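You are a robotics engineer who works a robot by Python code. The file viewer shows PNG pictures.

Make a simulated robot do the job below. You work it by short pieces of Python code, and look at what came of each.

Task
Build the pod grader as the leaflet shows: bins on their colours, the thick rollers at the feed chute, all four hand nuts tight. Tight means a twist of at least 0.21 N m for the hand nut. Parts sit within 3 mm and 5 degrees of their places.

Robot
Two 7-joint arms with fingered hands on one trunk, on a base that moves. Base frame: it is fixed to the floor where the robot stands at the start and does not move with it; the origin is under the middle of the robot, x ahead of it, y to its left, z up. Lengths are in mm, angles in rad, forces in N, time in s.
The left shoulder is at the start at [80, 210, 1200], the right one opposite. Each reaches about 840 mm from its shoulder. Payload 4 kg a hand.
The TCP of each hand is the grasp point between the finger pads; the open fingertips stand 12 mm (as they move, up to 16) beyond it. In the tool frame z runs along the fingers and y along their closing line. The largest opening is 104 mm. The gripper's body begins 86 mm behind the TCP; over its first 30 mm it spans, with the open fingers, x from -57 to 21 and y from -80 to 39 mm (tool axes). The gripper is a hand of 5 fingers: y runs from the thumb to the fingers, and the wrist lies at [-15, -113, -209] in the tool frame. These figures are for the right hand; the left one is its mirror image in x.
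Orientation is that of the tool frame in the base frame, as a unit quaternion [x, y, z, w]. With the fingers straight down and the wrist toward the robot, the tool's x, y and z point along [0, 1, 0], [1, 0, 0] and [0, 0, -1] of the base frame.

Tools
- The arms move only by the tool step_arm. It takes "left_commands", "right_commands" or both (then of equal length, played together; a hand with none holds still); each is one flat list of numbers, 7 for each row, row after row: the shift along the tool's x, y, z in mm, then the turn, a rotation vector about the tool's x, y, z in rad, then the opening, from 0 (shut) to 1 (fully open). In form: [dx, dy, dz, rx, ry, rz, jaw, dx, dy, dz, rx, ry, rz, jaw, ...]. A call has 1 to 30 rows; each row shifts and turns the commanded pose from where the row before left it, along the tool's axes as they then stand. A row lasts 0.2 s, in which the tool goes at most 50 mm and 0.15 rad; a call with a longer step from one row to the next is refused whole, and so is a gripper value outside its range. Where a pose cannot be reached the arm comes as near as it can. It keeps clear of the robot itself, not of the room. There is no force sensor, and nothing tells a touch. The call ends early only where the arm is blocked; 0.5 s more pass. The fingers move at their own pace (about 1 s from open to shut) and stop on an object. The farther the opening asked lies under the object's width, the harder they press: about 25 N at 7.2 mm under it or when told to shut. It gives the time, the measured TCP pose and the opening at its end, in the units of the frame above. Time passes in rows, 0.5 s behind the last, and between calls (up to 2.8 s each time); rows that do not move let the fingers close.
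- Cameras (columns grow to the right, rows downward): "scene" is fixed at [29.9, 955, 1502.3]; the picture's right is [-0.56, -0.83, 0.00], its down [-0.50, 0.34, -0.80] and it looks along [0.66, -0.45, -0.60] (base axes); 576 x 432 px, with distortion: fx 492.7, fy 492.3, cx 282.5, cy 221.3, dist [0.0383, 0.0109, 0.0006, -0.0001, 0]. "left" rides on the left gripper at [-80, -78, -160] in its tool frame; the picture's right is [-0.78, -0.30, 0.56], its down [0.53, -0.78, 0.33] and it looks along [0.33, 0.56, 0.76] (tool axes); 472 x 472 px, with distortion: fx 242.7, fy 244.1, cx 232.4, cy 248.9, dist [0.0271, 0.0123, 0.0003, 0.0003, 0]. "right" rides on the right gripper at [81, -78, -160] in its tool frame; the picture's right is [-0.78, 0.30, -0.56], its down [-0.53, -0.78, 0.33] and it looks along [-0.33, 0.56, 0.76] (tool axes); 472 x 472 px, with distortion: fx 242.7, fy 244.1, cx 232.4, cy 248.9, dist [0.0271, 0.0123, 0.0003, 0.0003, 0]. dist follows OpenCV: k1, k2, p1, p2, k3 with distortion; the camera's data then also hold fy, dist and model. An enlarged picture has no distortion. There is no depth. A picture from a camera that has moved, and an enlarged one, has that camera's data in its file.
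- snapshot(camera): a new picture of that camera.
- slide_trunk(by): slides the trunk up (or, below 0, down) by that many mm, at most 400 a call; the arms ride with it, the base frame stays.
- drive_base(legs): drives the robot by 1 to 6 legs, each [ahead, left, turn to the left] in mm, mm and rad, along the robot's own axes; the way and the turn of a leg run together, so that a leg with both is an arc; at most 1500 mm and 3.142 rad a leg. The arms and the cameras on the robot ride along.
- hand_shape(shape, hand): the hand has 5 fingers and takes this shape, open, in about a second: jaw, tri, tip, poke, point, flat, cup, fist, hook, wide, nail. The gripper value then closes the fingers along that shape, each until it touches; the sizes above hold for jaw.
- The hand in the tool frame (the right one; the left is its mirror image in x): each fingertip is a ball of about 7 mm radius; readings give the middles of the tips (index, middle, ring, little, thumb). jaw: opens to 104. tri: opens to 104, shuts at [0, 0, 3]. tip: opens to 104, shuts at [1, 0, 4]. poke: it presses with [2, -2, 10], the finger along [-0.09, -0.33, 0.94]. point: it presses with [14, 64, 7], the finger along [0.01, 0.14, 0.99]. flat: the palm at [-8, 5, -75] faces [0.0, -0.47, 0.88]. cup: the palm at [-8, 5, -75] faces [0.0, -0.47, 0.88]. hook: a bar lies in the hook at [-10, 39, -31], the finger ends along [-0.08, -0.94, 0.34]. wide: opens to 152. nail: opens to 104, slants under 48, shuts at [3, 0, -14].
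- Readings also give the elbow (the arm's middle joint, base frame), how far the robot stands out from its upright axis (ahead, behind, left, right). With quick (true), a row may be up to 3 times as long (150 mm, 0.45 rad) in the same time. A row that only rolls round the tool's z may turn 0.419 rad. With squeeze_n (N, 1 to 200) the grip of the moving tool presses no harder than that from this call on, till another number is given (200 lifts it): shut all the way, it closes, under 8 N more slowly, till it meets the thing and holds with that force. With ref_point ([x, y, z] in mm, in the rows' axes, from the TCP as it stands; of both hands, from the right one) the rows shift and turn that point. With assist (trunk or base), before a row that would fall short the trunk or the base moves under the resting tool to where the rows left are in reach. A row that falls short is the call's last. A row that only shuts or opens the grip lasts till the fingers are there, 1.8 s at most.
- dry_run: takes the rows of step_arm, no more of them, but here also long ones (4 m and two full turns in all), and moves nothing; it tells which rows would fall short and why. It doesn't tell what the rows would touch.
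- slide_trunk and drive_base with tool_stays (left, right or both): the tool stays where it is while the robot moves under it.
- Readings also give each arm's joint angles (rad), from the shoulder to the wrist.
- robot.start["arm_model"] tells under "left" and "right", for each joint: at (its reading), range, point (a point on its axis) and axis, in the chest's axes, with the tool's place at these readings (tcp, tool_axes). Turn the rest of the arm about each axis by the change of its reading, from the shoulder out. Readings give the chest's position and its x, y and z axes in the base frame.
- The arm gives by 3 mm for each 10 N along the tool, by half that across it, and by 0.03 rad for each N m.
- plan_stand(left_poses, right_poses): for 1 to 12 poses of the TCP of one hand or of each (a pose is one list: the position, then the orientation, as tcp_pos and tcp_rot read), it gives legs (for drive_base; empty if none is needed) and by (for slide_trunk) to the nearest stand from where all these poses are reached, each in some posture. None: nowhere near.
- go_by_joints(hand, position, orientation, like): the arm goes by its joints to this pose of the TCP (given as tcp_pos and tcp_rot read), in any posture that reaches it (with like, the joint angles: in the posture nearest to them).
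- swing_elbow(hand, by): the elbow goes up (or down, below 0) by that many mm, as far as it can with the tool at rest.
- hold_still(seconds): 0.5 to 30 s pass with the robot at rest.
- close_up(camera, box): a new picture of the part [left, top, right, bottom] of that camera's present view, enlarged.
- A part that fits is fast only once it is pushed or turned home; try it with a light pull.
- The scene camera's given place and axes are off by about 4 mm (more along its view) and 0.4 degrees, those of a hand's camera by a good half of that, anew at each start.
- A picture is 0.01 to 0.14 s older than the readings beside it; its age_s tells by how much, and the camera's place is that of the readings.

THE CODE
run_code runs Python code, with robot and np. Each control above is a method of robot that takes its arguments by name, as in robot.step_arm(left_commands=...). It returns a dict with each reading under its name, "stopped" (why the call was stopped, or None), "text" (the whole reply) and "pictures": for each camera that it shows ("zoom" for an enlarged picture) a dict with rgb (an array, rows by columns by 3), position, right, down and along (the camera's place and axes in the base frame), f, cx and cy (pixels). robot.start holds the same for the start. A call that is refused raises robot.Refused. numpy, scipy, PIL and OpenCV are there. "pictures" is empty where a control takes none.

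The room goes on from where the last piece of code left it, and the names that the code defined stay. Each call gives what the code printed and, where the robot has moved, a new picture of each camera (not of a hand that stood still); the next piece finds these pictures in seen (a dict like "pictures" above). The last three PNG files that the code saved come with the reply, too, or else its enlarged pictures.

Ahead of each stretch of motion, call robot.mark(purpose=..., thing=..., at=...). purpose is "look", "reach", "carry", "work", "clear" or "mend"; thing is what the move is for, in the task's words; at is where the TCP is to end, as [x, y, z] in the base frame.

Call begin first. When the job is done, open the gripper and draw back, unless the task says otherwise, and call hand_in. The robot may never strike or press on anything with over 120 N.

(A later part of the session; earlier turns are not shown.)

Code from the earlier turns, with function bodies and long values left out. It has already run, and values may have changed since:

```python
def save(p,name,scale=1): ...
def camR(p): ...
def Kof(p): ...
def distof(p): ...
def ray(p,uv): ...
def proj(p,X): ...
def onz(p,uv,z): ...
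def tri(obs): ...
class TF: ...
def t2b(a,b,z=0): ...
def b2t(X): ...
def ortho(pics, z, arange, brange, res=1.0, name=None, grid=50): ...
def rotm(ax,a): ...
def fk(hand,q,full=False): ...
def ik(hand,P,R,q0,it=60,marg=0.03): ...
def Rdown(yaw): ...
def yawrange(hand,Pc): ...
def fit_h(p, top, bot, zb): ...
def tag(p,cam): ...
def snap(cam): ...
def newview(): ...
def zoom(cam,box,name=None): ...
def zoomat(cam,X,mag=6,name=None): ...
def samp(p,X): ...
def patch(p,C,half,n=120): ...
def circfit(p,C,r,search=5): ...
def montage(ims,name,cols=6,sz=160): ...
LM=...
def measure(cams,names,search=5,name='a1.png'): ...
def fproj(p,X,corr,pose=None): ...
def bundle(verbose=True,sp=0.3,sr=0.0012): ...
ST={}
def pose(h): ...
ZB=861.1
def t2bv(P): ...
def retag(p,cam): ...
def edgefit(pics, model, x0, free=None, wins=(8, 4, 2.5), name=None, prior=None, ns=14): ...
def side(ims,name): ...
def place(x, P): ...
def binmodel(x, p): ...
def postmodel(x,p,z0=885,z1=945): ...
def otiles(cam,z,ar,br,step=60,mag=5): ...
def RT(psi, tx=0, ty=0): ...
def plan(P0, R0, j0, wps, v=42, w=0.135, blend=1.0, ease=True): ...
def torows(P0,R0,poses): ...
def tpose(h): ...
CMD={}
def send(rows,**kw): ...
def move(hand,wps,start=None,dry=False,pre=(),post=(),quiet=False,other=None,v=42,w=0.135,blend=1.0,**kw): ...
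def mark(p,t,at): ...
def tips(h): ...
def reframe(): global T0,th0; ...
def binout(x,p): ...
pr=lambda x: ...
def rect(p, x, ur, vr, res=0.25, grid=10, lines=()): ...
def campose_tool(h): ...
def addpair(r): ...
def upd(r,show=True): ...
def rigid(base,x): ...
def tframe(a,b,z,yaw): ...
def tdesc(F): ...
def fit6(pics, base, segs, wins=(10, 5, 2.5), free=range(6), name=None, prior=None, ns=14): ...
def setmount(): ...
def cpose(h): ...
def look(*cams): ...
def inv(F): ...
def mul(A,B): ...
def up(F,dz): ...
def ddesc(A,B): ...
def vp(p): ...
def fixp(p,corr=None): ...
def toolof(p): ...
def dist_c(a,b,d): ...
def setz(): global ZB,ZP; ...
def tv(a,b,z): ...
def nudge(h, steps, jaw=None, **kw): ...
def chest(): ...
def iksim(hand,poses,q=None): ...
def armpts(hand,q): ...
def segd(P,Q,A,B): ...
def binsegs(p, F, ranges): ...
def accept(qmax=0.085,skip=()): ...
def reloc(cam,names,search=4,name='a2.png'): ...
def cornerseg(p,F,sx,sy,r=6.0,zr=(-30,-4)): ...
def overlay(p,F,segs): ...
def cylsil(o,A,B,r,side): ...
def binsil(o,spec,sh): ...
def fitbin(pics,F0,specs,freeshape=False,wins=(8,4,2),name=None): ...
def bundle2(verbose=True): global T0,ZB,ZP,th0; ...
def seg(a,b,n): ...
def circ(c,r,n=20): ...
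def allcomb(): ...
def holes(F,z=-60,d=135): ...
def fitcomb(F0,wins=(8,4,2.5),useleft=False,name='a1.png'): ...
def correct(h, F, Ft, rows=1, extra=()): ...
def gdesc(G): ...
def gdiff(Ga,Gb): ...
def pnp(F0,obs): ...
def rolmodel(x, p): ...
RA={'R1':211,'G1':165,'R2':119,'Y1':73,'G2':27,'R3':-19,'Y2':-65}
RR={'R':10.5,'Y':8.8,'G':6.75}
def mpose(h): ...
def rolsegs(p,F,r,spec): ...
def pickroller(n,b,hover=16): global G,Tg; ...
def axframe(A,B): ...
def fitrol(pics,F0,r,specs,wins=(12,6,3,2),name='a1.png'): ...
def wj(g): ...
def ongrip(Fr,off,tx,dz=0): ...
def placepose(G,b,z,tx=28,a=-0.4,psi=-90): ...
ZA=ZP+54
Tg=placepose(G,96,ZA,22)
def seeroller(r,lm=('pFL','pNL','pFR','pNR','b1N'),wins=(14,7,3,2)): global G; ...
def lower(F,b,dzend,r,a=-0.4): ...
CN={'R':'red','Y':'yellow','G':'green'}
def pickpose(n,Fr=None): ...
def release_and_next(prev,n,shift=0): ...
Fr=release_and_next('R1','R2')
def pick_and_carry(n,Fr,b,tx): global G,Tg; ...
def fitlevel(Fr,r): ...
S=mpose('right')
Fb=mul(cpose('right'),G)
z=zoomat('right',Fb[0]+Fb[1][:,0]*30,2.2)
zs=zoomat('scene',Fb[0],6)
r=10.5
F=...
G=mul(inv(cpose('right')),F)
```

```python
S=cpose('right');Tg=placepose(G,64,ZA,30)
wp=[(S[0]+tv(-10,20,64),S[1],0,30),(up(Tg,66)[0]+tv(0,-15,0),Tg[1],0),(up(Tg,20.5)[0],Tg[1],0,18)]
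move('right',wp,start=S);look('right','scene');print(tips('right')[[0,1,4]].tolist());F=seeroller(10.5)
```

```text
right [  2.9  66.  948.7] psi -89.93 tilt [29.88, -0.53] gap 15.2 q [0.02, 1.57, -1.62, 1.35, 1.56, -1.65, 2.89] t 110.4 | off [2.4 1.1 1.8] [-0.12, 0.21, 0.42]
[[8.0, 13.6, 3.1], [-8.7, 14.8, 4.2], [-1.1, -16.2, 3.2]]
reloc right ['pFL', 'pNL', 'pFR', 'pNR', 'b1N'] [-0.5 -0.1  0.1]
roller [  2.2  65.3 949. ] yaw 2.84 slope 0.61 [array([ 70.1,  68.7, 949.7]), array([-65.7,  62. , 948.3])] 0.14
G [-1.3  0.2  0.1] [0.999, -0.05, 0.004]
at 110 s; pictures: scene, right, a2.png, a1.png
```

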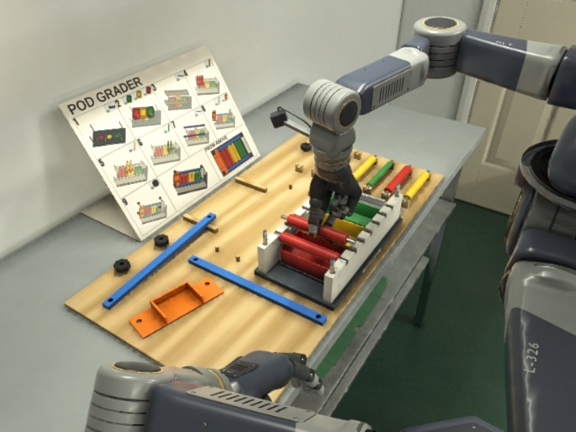

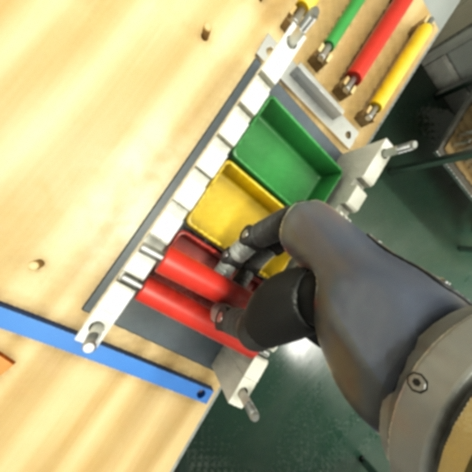

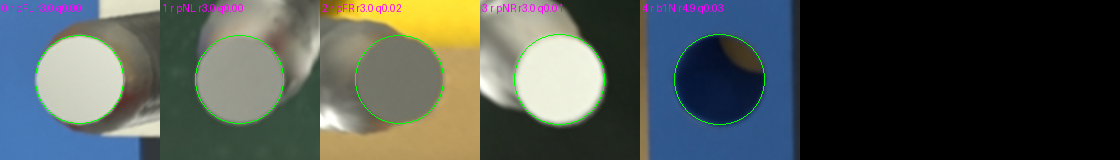

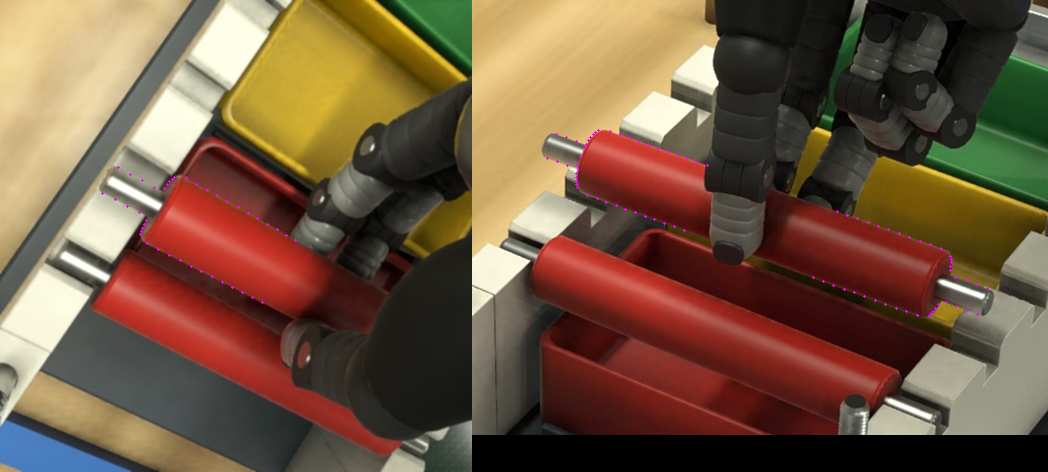

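```python
lower(F,64,2.5,10.5);look('right','scene');F=seeroller(10.5,wins=(8,5,3,2));print(ZA)
```

```text
right [ -1.1  64.6 928. ] psi -92.45 tilt [30.18, -0.9] gap 15.1 q [0.03, 1.52, -1.64, 1.36, 1.53, -1.62, 2.94] t 111.7 | off [1.1 1.6 0.7]
reloc right ['pFL', 'pNL', 'pNR', 'b1N'] [ 0.5 -0.9  0.1]
roller [  0.2  63.  928.2] yaw 0.80 slope 0.56 [array([ 68.2,  63.9, 928.9]), array([-67.8,  62. , 927.5])] 0.1
G [-0.2  0.6 -0.3] [0.998, -0.061, 0.003]
926.9884003776239
at 112 s; pictures: scene, right, a2.png, a1.png
```

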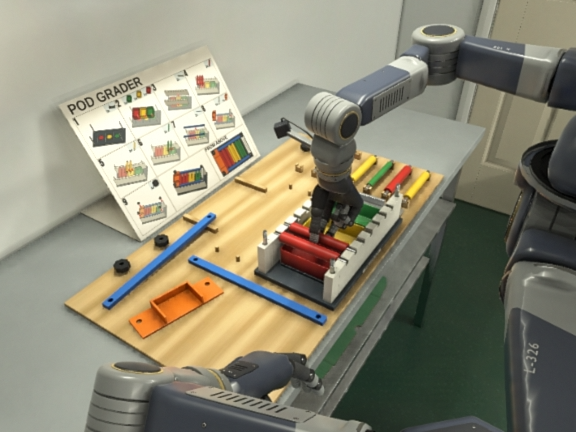

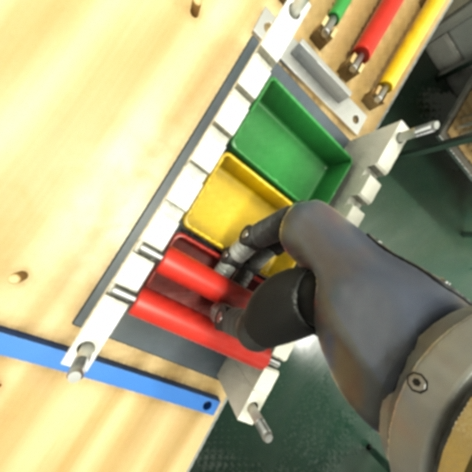

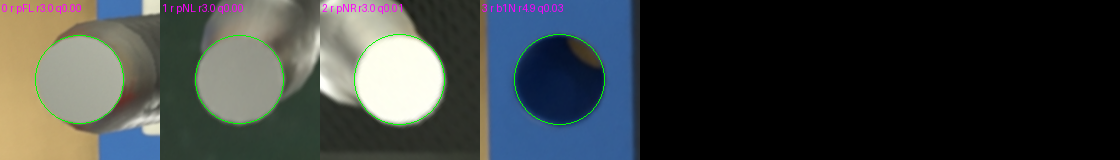

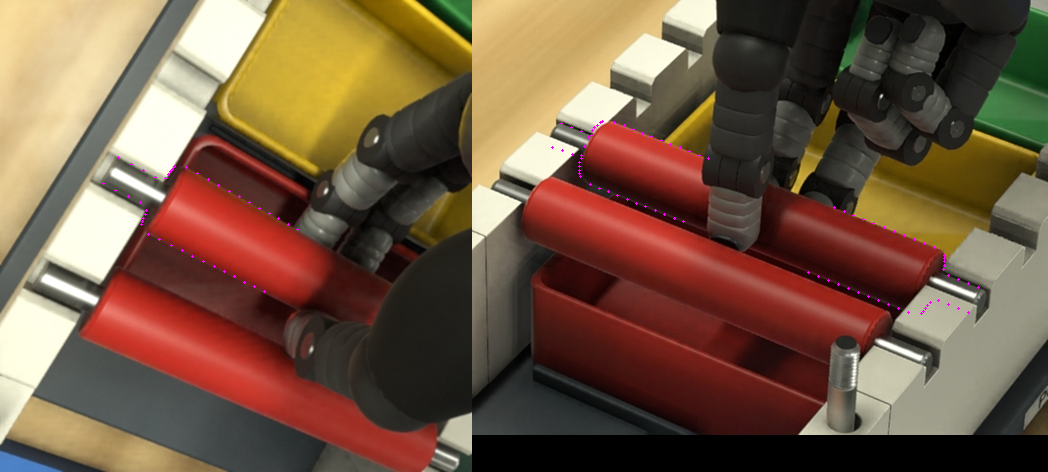

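```python
def release_and_next(prev,n,lift=2.5):
    r=RR[prev[0]];g=2*r+6;P,R=CMD['right'];mark('clear',CN[prev[0]]+' roller',P-R[:,2]*40)
    send({'right':[list(R.T@[0,0,lift])+[0,0,0,wj(g)],[0]*6+[wj(g)]]});P=P+[0,0,lift]
    wp=[(P-R[:,2]*28,R,wj(g),16),(P-R[:,2]*45+[0,0,28],R,wj(g))]
    if n:
        Pg,Rg=pickpose(n);j=wj(2*RR[n[0]]+10)
        wp+=[(Pg+tv(-.15*RA[n],45,112),RT(-8,3,0),j),(Pg+[0,0,58],Rg,j,35),(Pg+[0,0,26],Rg,j,20)];mark('reach',CN[n[0]]+' roller',Pg)
    move('right',wp,start=(P,R));look('right','scene')
    if n:
        F=fitlevel(tframe(RA[n],-279.7,ZB+18.7,90),RR[n[0]])
        print('hand',b2t(mpose('right')[0]));zoomat('scene',t2b(0,20,925),3.6,'a2.png');return F
Fr=release_and_next('R2','R3')
```

```text
right [ -19.  -277.7  907.7] psi -0.23 tilt [-0.1, -0.35] gap 28.3 q [1.39, 1.52, -1.9, 2.13, 0.79, -0.91, 1.02] t 117.3 | off [-0.   1.8  2.6] [-0.1, -0.35, 0.23]
[ -19.7 -278.7  879.9] 0.1222361864009667
hand [ -18.9 -277.6  908.2]
at 117 s; pictures: scene, right, a3.png, a2.png
```

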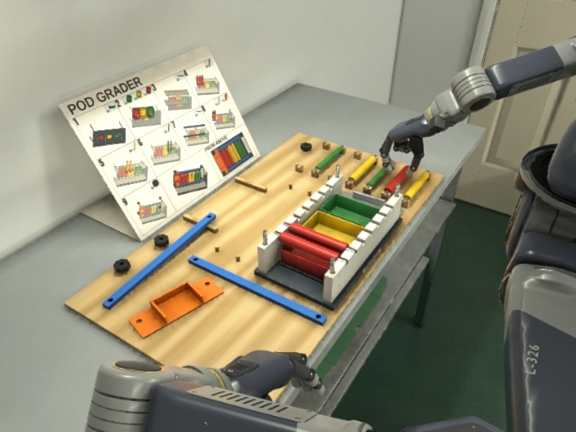

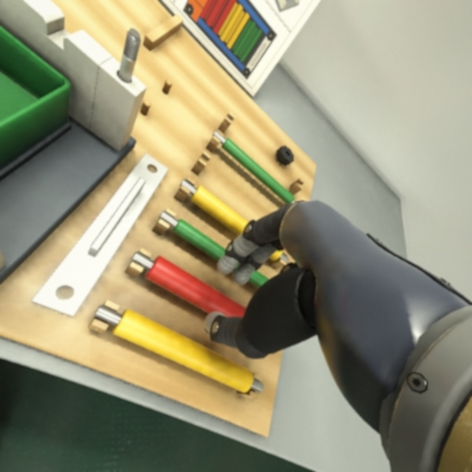

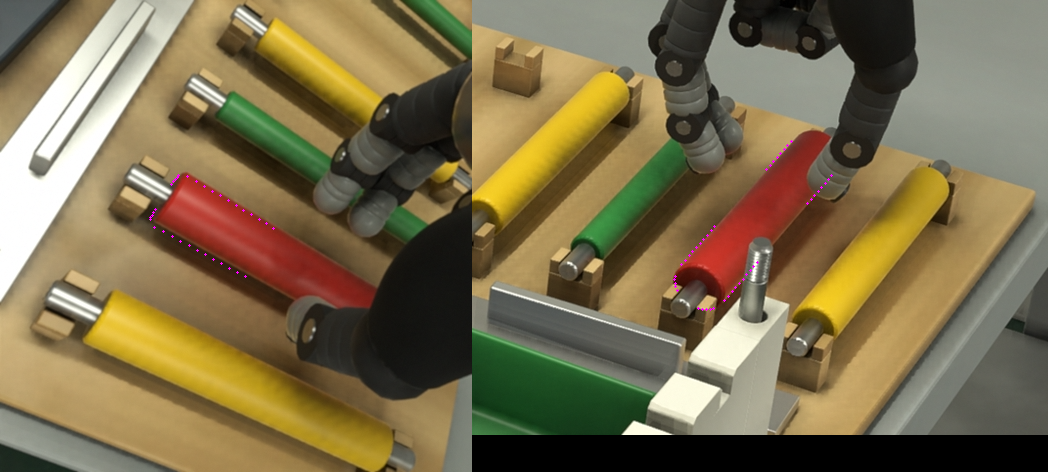

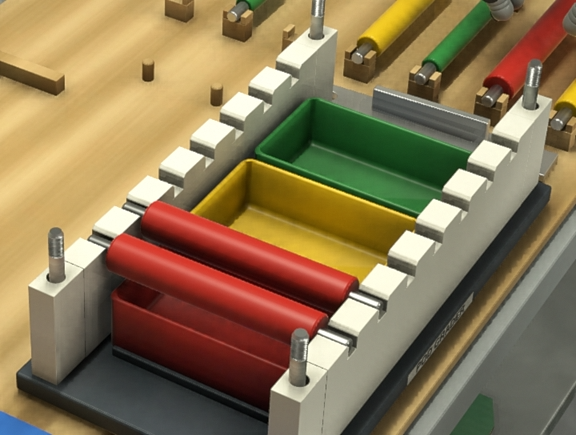

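```python
def pick_and_carry(n,b,tx):
    global G,Tg
    r=RR[n[0]];Fr=tframe(RA[n]+.2,-279.7,ZB+18.8,90);Pg,Rg=Fr[0]+[0,0,{'R':0,'Y':.2,'G':.6}[n[0]]],RT(0);mark('reach',CN[n[0]]+' roller',Pg)
    move('right',[(Pg+[0,0,14],Rg,wj(2*r+10),14),(Pg,Rg,wj(2*r+10),14)],start=mpose('right'),post=(0,),squeeze_n=12,blend=0);print(tips('right')[[0,1,4]].tolist());look('right')
    S=mpose('right');G=mul(inv(S),Fr);print('G',G[0])
    assert G[0][2]<1.8 and ST['right_finger_gap']>2*r-11
    G=(np.array([G[0][0],0,min(G[0][2],0)-.5]),np.diag([1,-1,-1.]));Tg=placepose(G,b,ZA,tx)
    wp=[(S[0]+[0,0,40],S[1],0,20),(S[0]+tv(-.1*RA[n],22,114),S[1],0),(up(Tg,66)[0]+tv(0,-15,0),Tg[1],0),(up(Tg,r+10)[0],Tg[1],0,18)]
    mark('carry',CN[n[0]]+' roller',Tg[0]);move('right',wp,start=S);look('right','scene');print(tips('right')[[0,1,4]].tolist())
    return seeroller(r)
print(ZB);F=pick_and_carry('R3',32,30)
```

```text
859.3215491358582
right [ -18.7 -280.6  877.4] psi -0.23 tilt [0.0, 0.41] gap 15.6 q [1.4, 1.42, -1.99, 2.06, 0.66, -0.85, 1.03] t 119.8 | off [ 0.1 -0.9 -0.7] [0.0, 0.41, 0.23]
[[9.3, 14.5, 3.7], [-8.6, 14.3, 3.3], [0.2, -16.0, 3.4]]
G [ 1.3 -0.6 -1. ]
right [ -4.8  32.6 944.3] psi -90.01 tilt [29.97, 0.29] gap 14.9 q [0.14, 1.53, -1.58, 1.49, 1.5, -1.68, 2.91] t 124.2 | off [-3.  -0.1 -1.9] [-0.03, 0.26, -0.14]
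[[9.3, 14.5, 3.7], [-9.1, 13.7, 4.0], [0.0, -14.8, 3.2]]
reloc right ['pFL', 'pNL', 'pFR', 'pNR', 'b1N'] [-0.  -0.6  0.3]
roller [ -3.   32.4 946.7] yaw 0.91 slope -0.07 [array([ 65. ,  33.4, 946.6]), array([-71. ,  31.3, 946.8])] 0.14
G [ 0.5 -0.3 -1.9] [1.0, -0.01, 0.01]
at 124 s; pictures: scene, right, a2.png, a1.png
```

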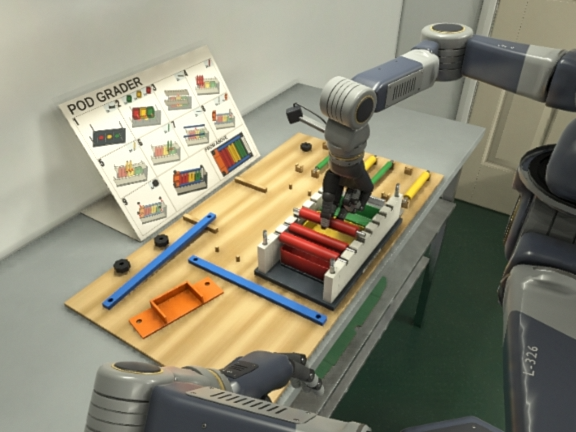

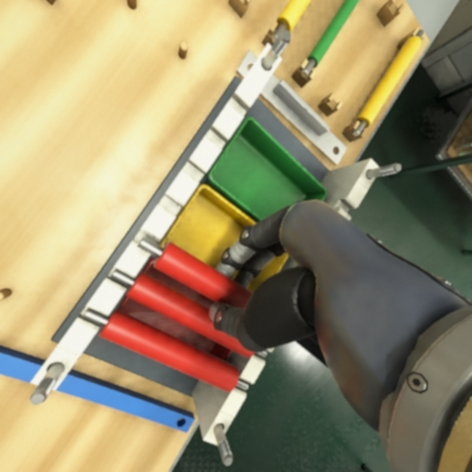

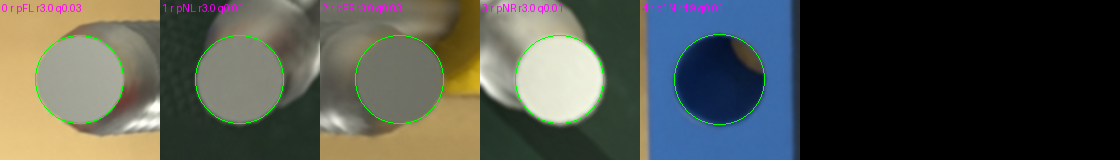

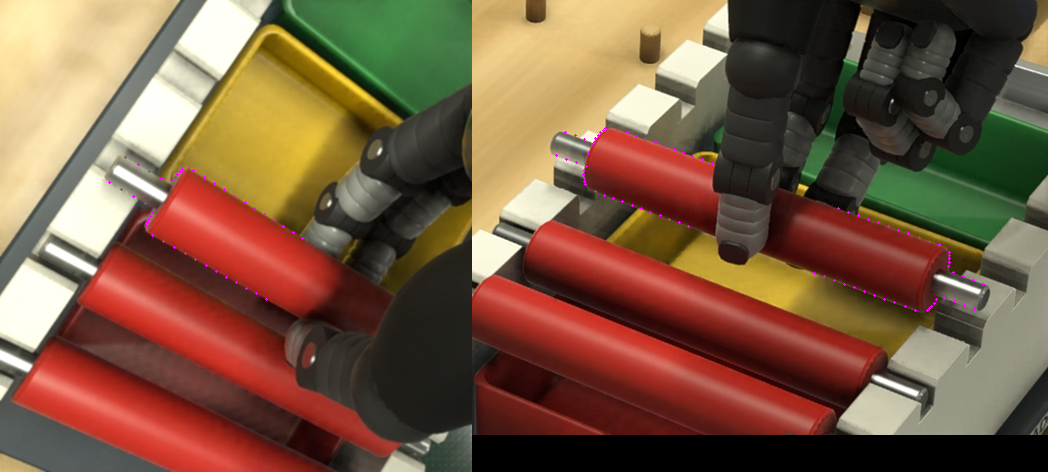

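```python
lower(F,32,3.5,10.5,a=-0.7);look('right','scene');F=seeroller(10.5,wins=(8,5,3,2));print(ZA)
```

```text
right [ -0.9  32.3 928.1] psi -90.87 tilt [29.91, 0.29] gap 15.6 q [0.14, 1.5, -1.6, 1.47, 1.47, -1.66, 2.91] t 125.5 | off [-1.5  0.5 -1.9]
reloc right ['pFL', 'pFR', 'pNR', 'b1N'] [-0.7  0.2  0. ]
roller [  0.1  31.1 931.7] yaw 0.17 slope 1.36 [array([ 68.1,  31.3, 933.3]), array([-67.9,  30.9, 930.1])] 0.1
G [ 0.3 -0.1 -2.1] [1.0, -0.022, -0.01]
926.9884003776239
at 126 s; pictures: scene, right, a2.png, a1.png
```

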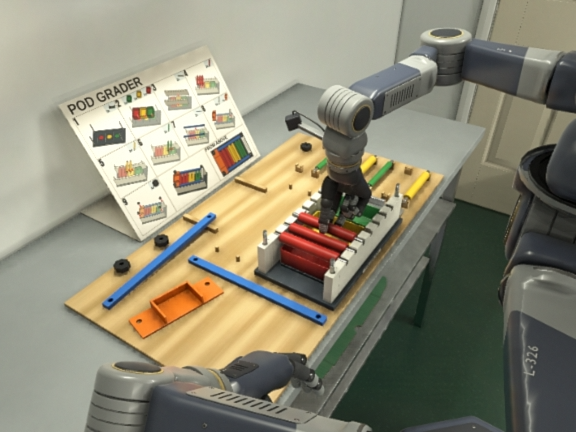

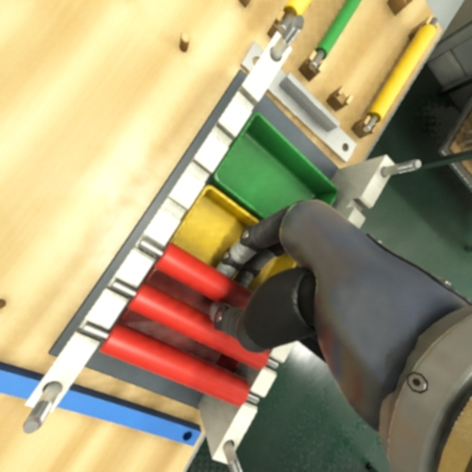

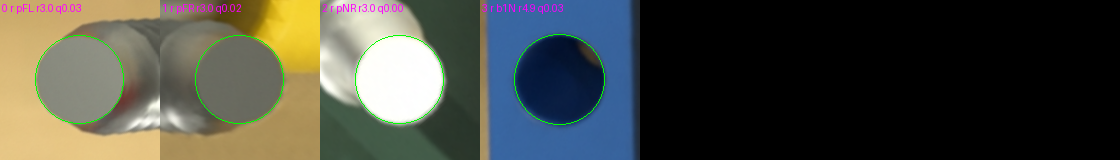

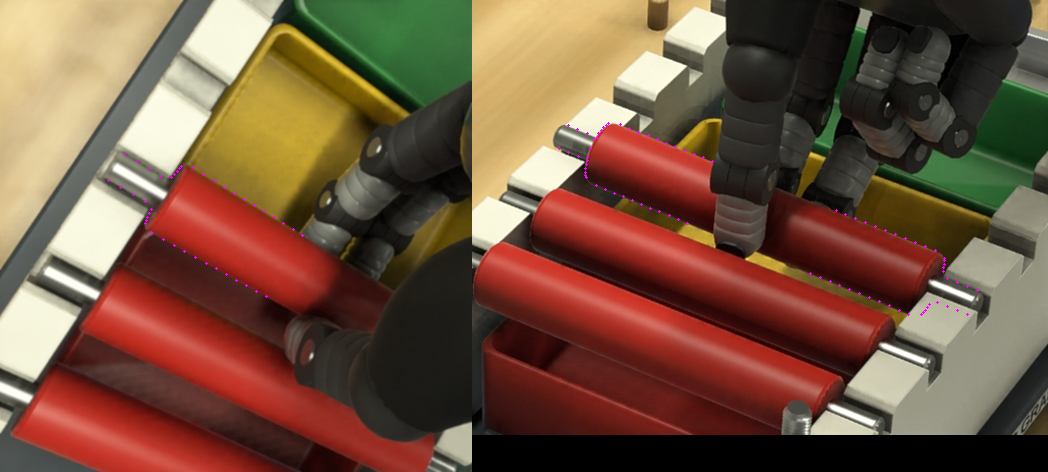

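```python
Fr=release_and_next('R3','Y1',lift=0)
```

```text
right [  68.2 -277.8  903.6] psi 0.09 tilt [0.0, 0.0] gap 26.7 q [1.15, 1.48, -1.84, 1.8, 0.9, -0.86, 0.92] t 131.8 | off [-4.8  1.7 -1.2] [0.0, 0.0, -0.09]
[  72.7 -279.9  877.5] 0.13225963196533336
hand [  69.1 -277.6  904.5]
at 132 s; pictures: scene, right, a3.png, a2.png
```

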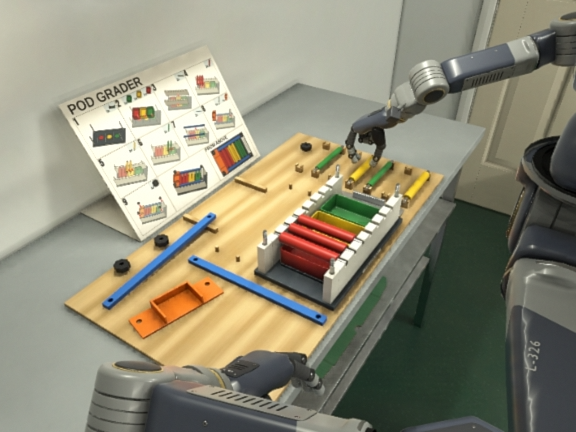

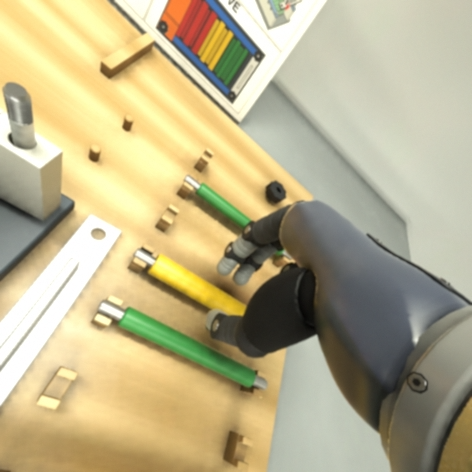

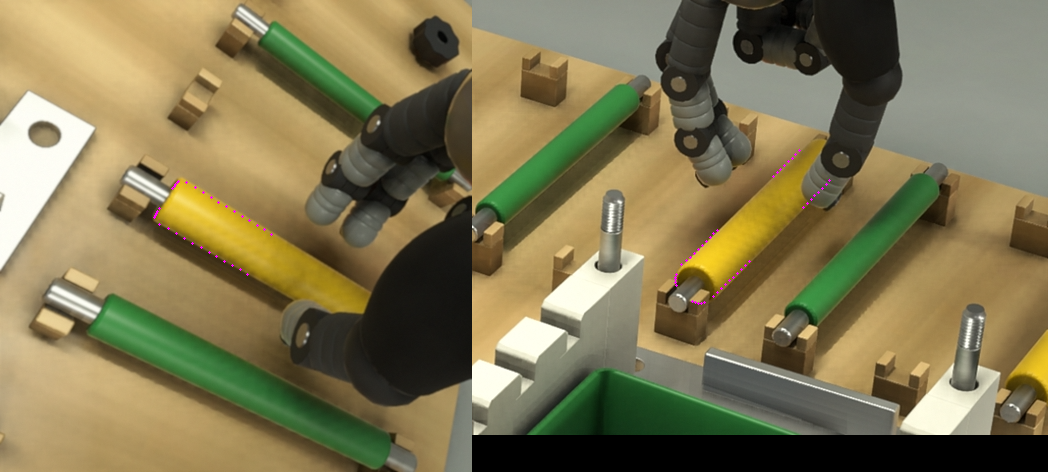

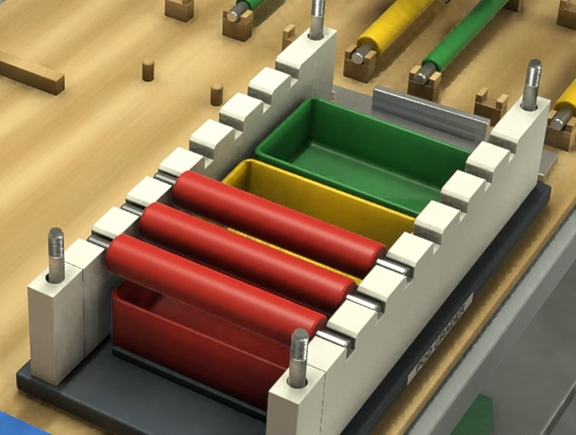

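```python
F=pick_and_carry('Y1',0,28)
```

```text
right [  75.8 -280.1  876.6] psi 0.09 tilt [0.0, 0.0] gap 8.1 q [1.14, 1.41, -1.88, 1.74, 0.83, -0.82, 0.92] t 133.7 | off [ 2.6 -0.4 -1.7] [0.0, 0.0, -0.09]
[[8.5, 11.3, 5.1], [-8.2, 11.9, 4.7], [-0.1, -16.5, 4.5]]
G [ 0.3 -1.6 -1.1]
right [  0.8  -1.8 944.7] psi -89.68 tilt [28.1, 0.01] gap 8.1 q [0.22, 1.56, -1.61, 1.53, 1.52, -1.68, 2.86] t 138.6 | off [ 1.5 -2.6  0.3] [0.1, -0.15, -0.29]
[[8.5, 11.3, 5.1], [-8.2, 11.9, 4.7], [0.0, -14.8, 2.1]]
reloc right ['pFR', 'pNR', 'b1N'] [-0.2 -0.2 -0.6]
roller [  3.   -1.8 947.3] yaw 2.41 slope -1.27 [array([ 71. ,   1.1, 945.8]), array([-64.9,  -4.6, 948.8])] 0.16
G [ 1.4 -0.9 -1.3] [0.999, -0.022, 0.033]
at 139 s; pictures: scene, right, a2.png, a1.png
```

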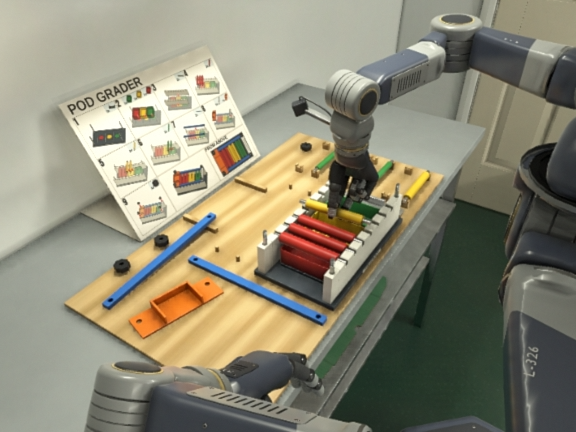

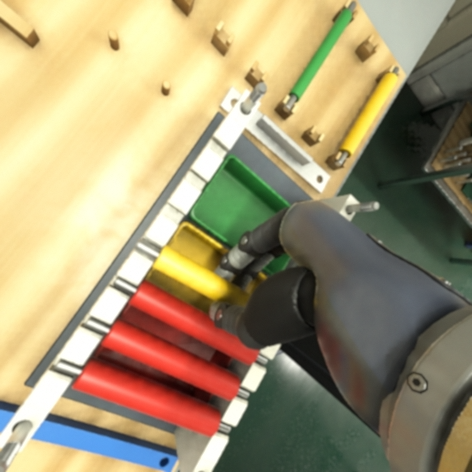

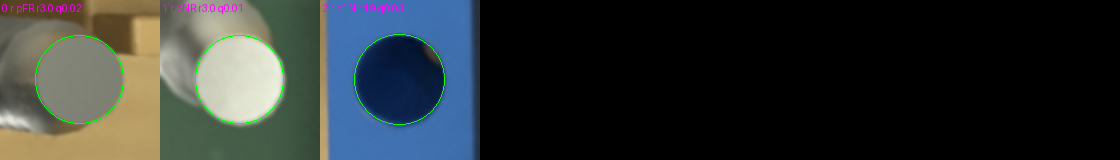

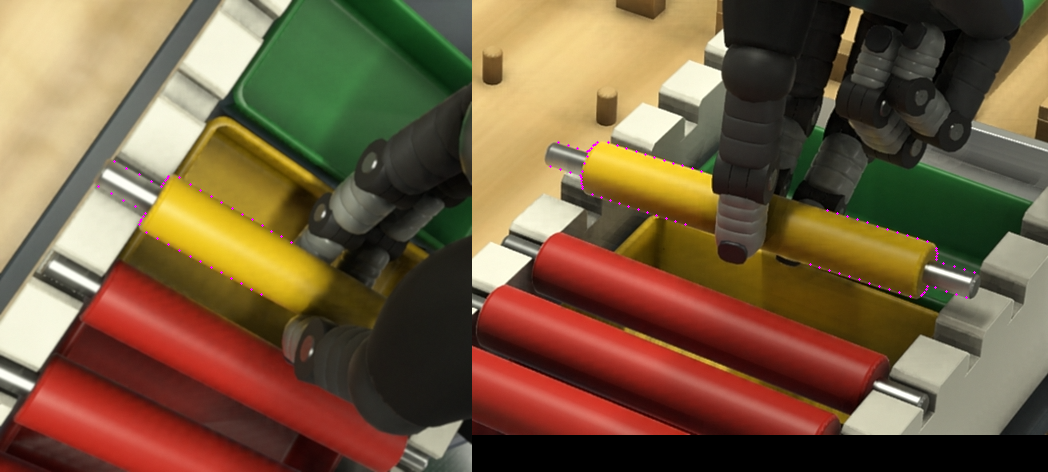

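```python
lower(F,0,1.5,8.8,a=-0.6);look('right','scene');F=seeroller(8.8,wins=(8,5,3,2));print(ZA)
```

```text
right [ -2.4   0.1 925.5] psi -92.20 tilt [27.96, 1.36] gap 8.1 q [0.21, 1.52, -1.64, 1.54, 1.47, -1.64, 2.94] t 139.9 | off [ 1.9 -2.  -0.1]
reloc right ['pFR', 'pNR'] [ 0.7 -0.7  0. ]
roller [ -0.3   1.3 928.3] yaw 0.32 slope 0.24 [array([ 67.7,   1.7, 928.6]), array([-68.3,   0.9, 928. ])] 0.08
G [ 1.1 -0.7 -1.9] [0.999, -0.028, 0.038]
926.9884003776239
at 140 s; pictures: scene, right, a2.png, a1.png
```

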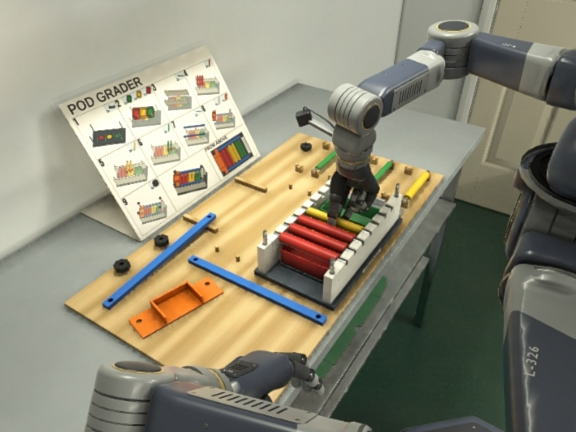

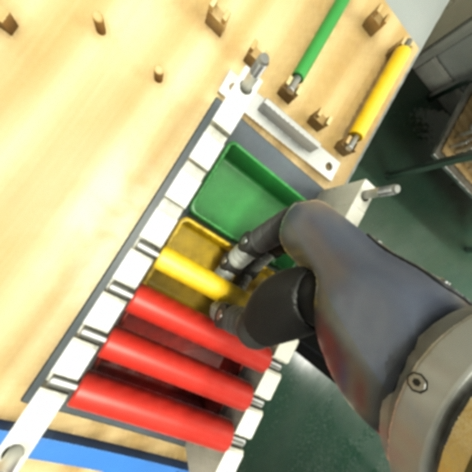

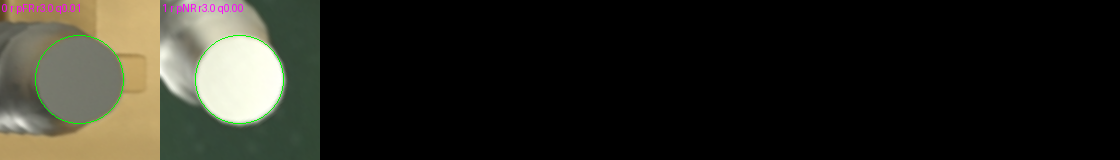

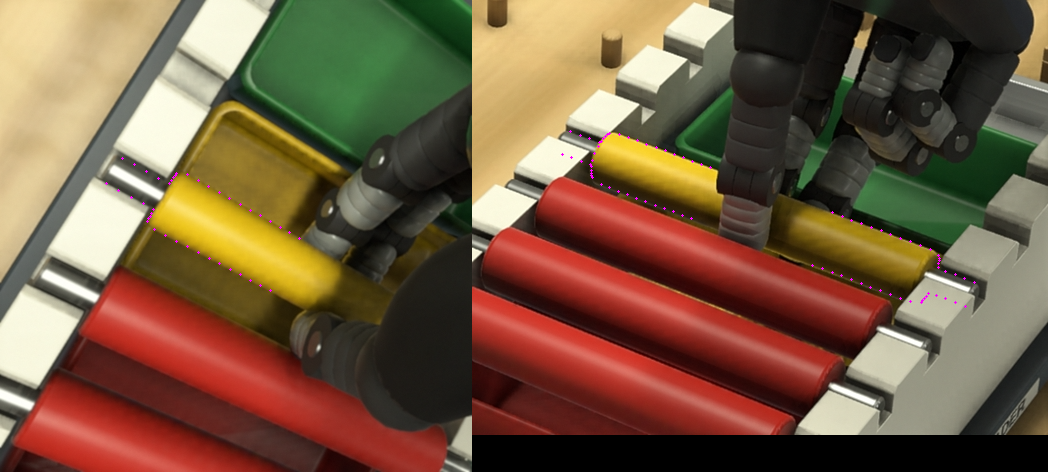

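```python
Fr=release_and_next('Y1','Y2',lift=1.5)
```

```text
right [ -64.1 -279.9  905.1] psi 0.09 tilt [0.19, 0.29] gap 24.9 q [1.56, 1.49, -1.94, 2.26, 0.74, -0.9, 0.98] t 145.2 | off [ 0.9 -0.4  0.2] [0.19, 0.29, -0.09]
[ -64.2 -279.9  876.9] 0.197308565101269
hand [ -64.5 -279.7  905.6]
at 145 s; pictures: scene, right, a3.png, a2.png
```

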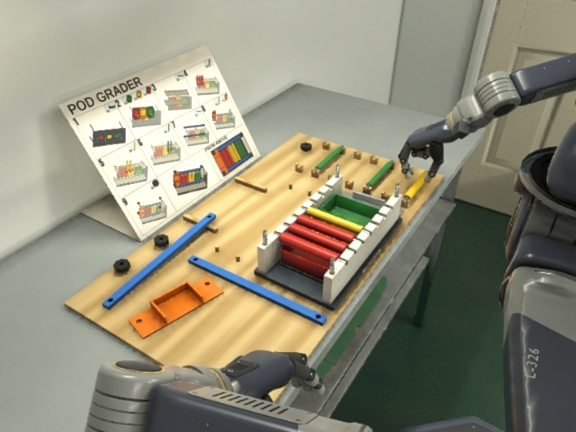

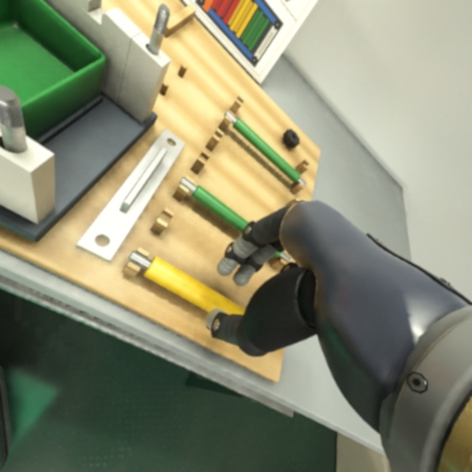

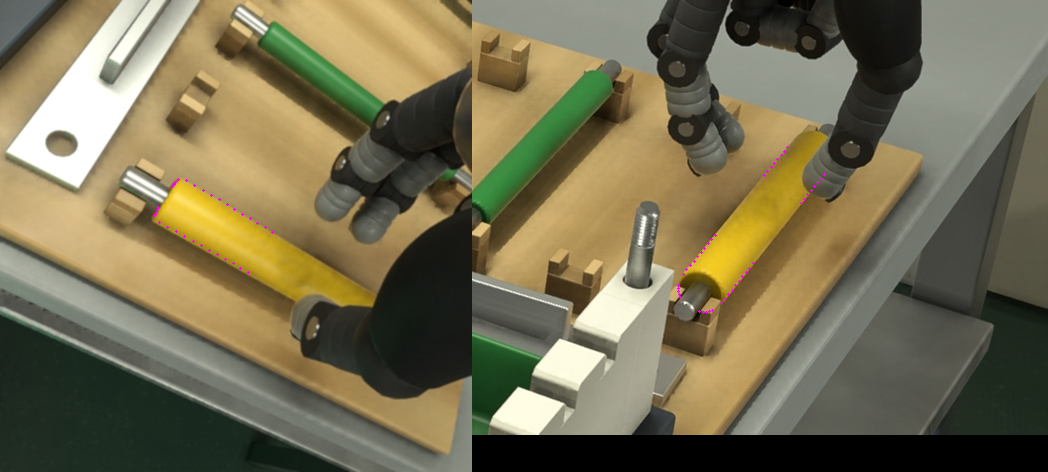

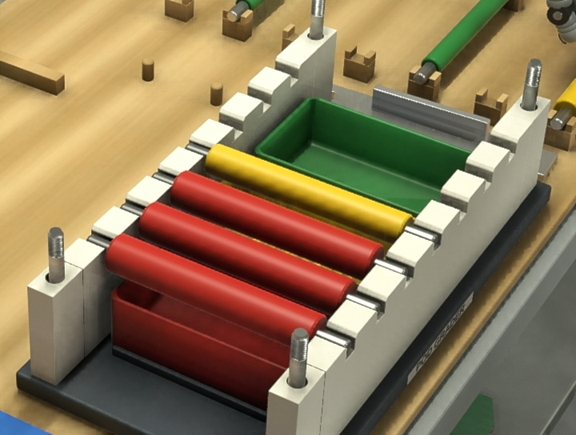

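```python
F=pick_and_carry('Y2',-32,24)
```

```text
right [ -65.3 -277.9  879.9] psi -0.07 tilt [-0.06, -0.1] gap 11.5 q [1.56, 1.4, -2.02, 2.23, 0.6, -0.91, 1.0] t 147.9 | off [-0.5  1.8  1.5] [-0.06, -0.1, 0.07]
[[9.6, 12.7, 3.5], [-9.3, 13.9, 2.9], [-0.5, -13.6, 2.8]]
G [-1.9 -0.7  1.2]
right [  0.5 -35.2 946.2] psi -90.07 tilt [23.81, 0.37] gap 11.5 q [0.27, 1.64, -1.7, 1.57, 1.57, -1.66, 2.86] t 152.4 | off [-1.  -3.4  0.9] [-0.19, 0.37, -0.08]
[[10.3, 13.7, 4.1], [-9.3, 13.9, 2.9], [-0.5, -13.6, 2.8]]
reloc right ['pFR'] [-0.5 -0.2  0.1]
roller [  1.3 -34.9 944.3] yaw 0.39 slope 2.75 [array([ 69.2, -34.4, 947.6]), array([-66.6, -35.4, 941.1])] 0.2
G [-0.6  0.6  1.6] [0.999, -0.024, -0.037]
at 152 s; pictures: scene, right, a2.png, a1.png
```

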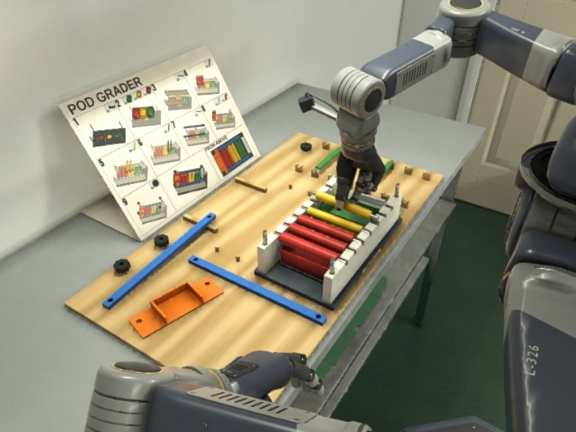

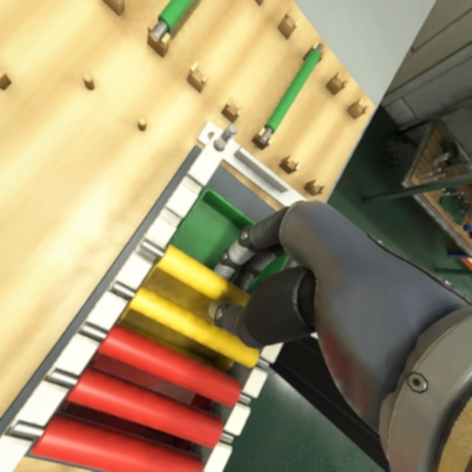

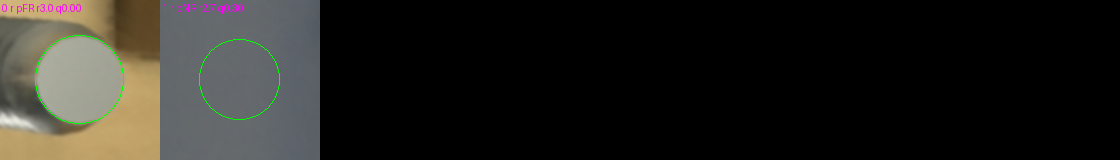

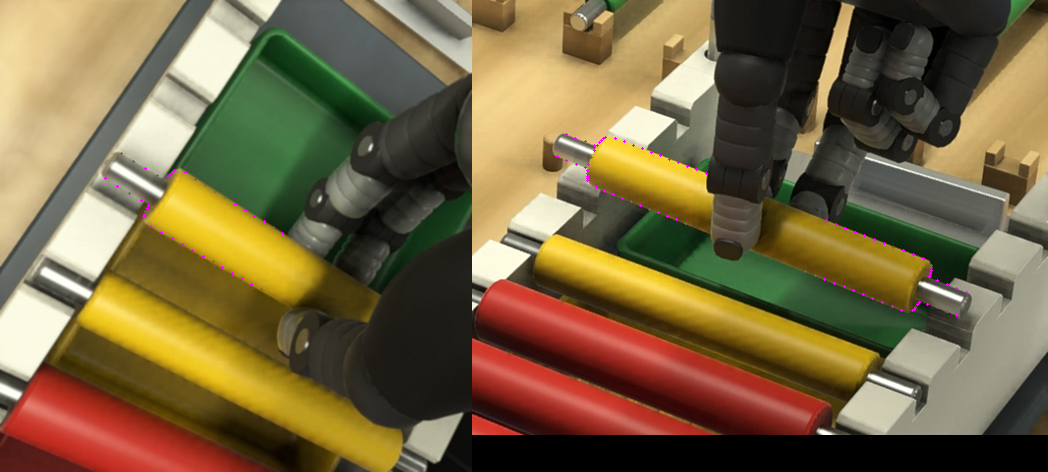

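```python
for n in('eF','eN'): LM[n]=(LM[n][0],5.05)
LMS=('pFL','pNL','pFR','pNR','eF','eN')
F=seeroller(8.8,lm=LMS)
lower(F,-32,1.0,8.8,a=-0.6);look('right','scene');F=seeroller(8.8,lm=LMS,wins=(8,5,3,2));print(ZA)
```

```text
reloc right ['pFR'] [-0.5 -0.2  0.1]
roller [  1.3 -35.  944.2] yaw 0.43 slope 2.79 [array([ 69.2, -34.5, 947.6]), array([-66.6, -35.5, 940.9])] 0.17
G [-0.6  0.7  1.6] [0.999, -0.025, -0.037]
right [  0.5 -33.3 928.2] psi -90.25 tilt [24.05, -2.57] gap 11.6 q [0.24, 1.6, -1.72, 1.51, 1.58, -1.66, 2.82] t 153.7 | off [ 0.9 -4.  -0.8]
reloc right ['pFR', 'pNR', 'eF', 'eN'] [-0.3 -0.3  0.3]
roller [  0.8 -31.  928.6] yaw -0.89 slope -0.30 [array([ 68.8, -32.1, 928.2]), array([-67.2, -30. , 928.9])] 0.18
G [-1.3 -0.4  0.8] [0.999, -0.008, -0.042]
926.9884003776239
at 154 s; pictures: scene, right, a2.png, a1.png
```

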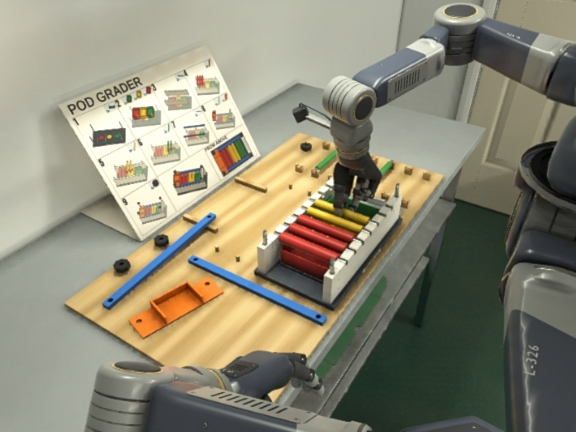

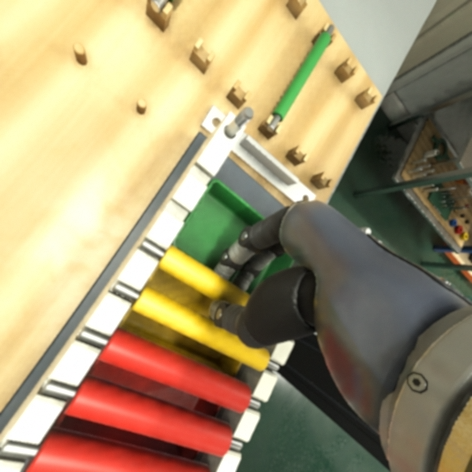

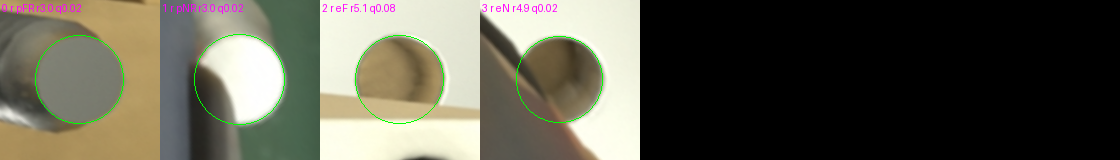

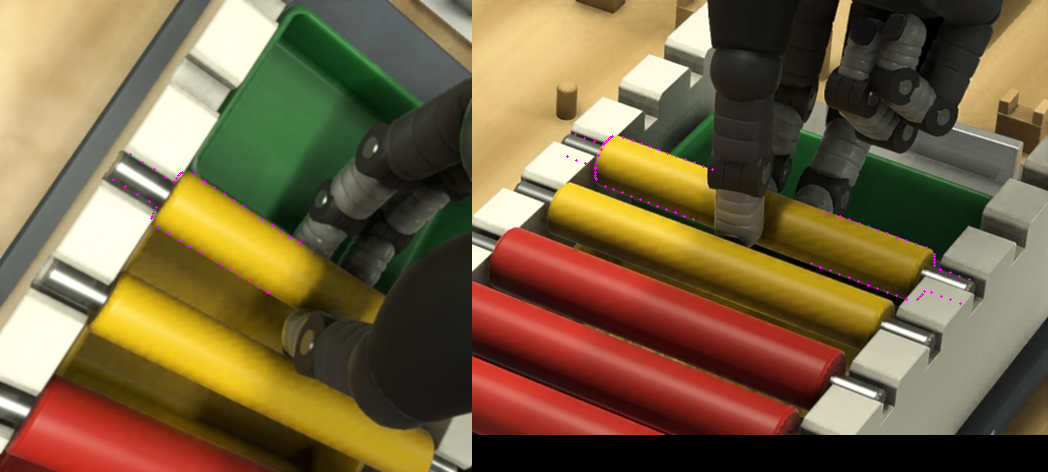

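```python
Fr=release_and_next('Y2','G1',lift=1.5)
```

```text
right [ 164.5 -281.9  902. ] psi -0.07 tilt [-0.41, 0.0] gap 22.4 q [0.9, 1.53, -1.84, 1.41, 1.13, -0.76, 0.75] t 158.7 | off [-0.5 -2.4 -2.7] [-0.41, 0.0, 0.07]
[ 164.5 -279.6  879.8] 0.2377305924464902
hand [ 164.5 -282.3  902.6]
at 159 s; pictures: scene, right, a3.png, a2.png
```

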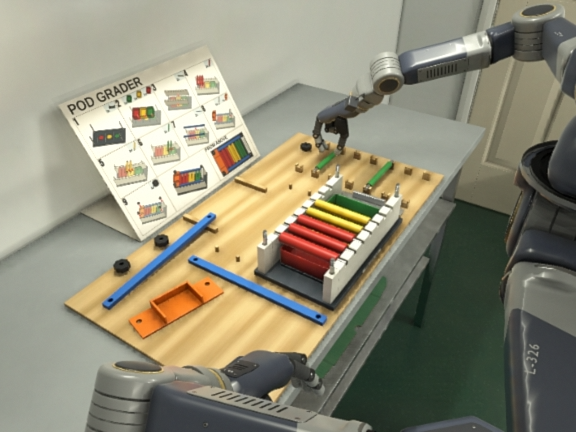

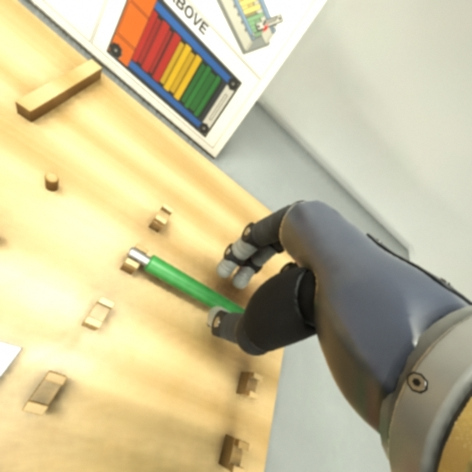

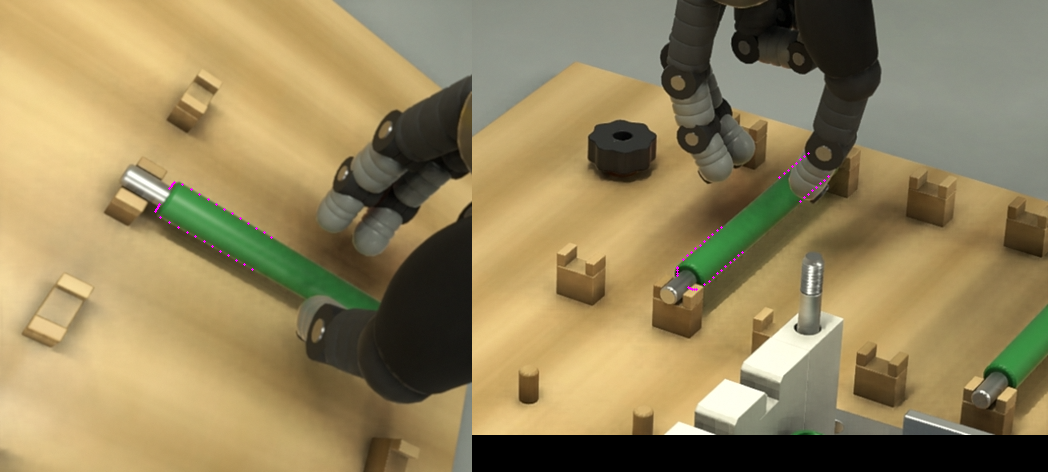

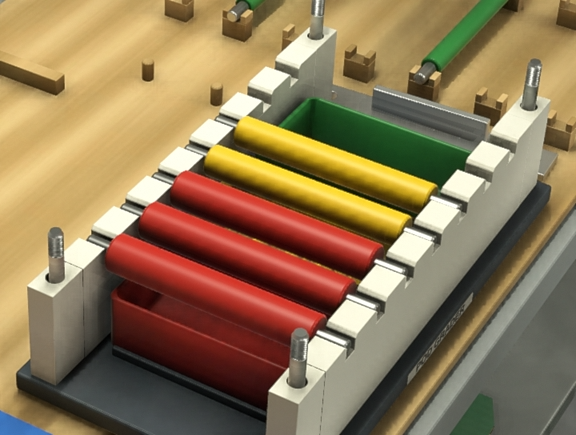

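```python
_see=seeroller
def seeroller(r,lm=LMS,wins=(14,7,3,2)): return _see(r,lm,wins)
F=pick_and_carry('G1',-64,18)
```

```text
right [ 165.7 -278.9  879.6] psi -0.07 tilt [0.1, -0.06] gap 7.8 q [0.87, 1.48, -1.86, 1.37, 1.08, -0.74, 0.77] t 161.0 | off [0.5 0.8 0.8] [0.1, -0.06, 0.07]
[[8.7, 10.3, 3.4], [-7.8, 10.9, 2.9], [-0.5, -12.4, 3.6]]
G [-0.6 -0.7  1.2]
right [ -0.9 -66.1 945.8] psi -89.71 tilt [18.32, -0.06] gap 7.7 q [0.28, 1.68, -1.76, 1.58, 1.58, -1.7, 2.84] t 166.0 | off [-1.1 -2.2  2.5] [0.32, -0.15, -0.25]
[[8.7, 10.3, 3.4], [-7.8, 10.9, 2.9], [-0.5, -12.4, 3.6]]
reloc right ['pFR'] [-0.   0.3 -0.2]
roller [  0.2 -64.7 942.6] yaw 0.96 slope 1.82 [array([ 68.2, -63.6, 944.7]), array([-67.8, -65.9, 940.4])] 0.09
G [ 0.4 -0.4  2. ] [0.999, -0.022, -0.029]
at 166 s; pictures: scene, right, a2.png, a1.png
```

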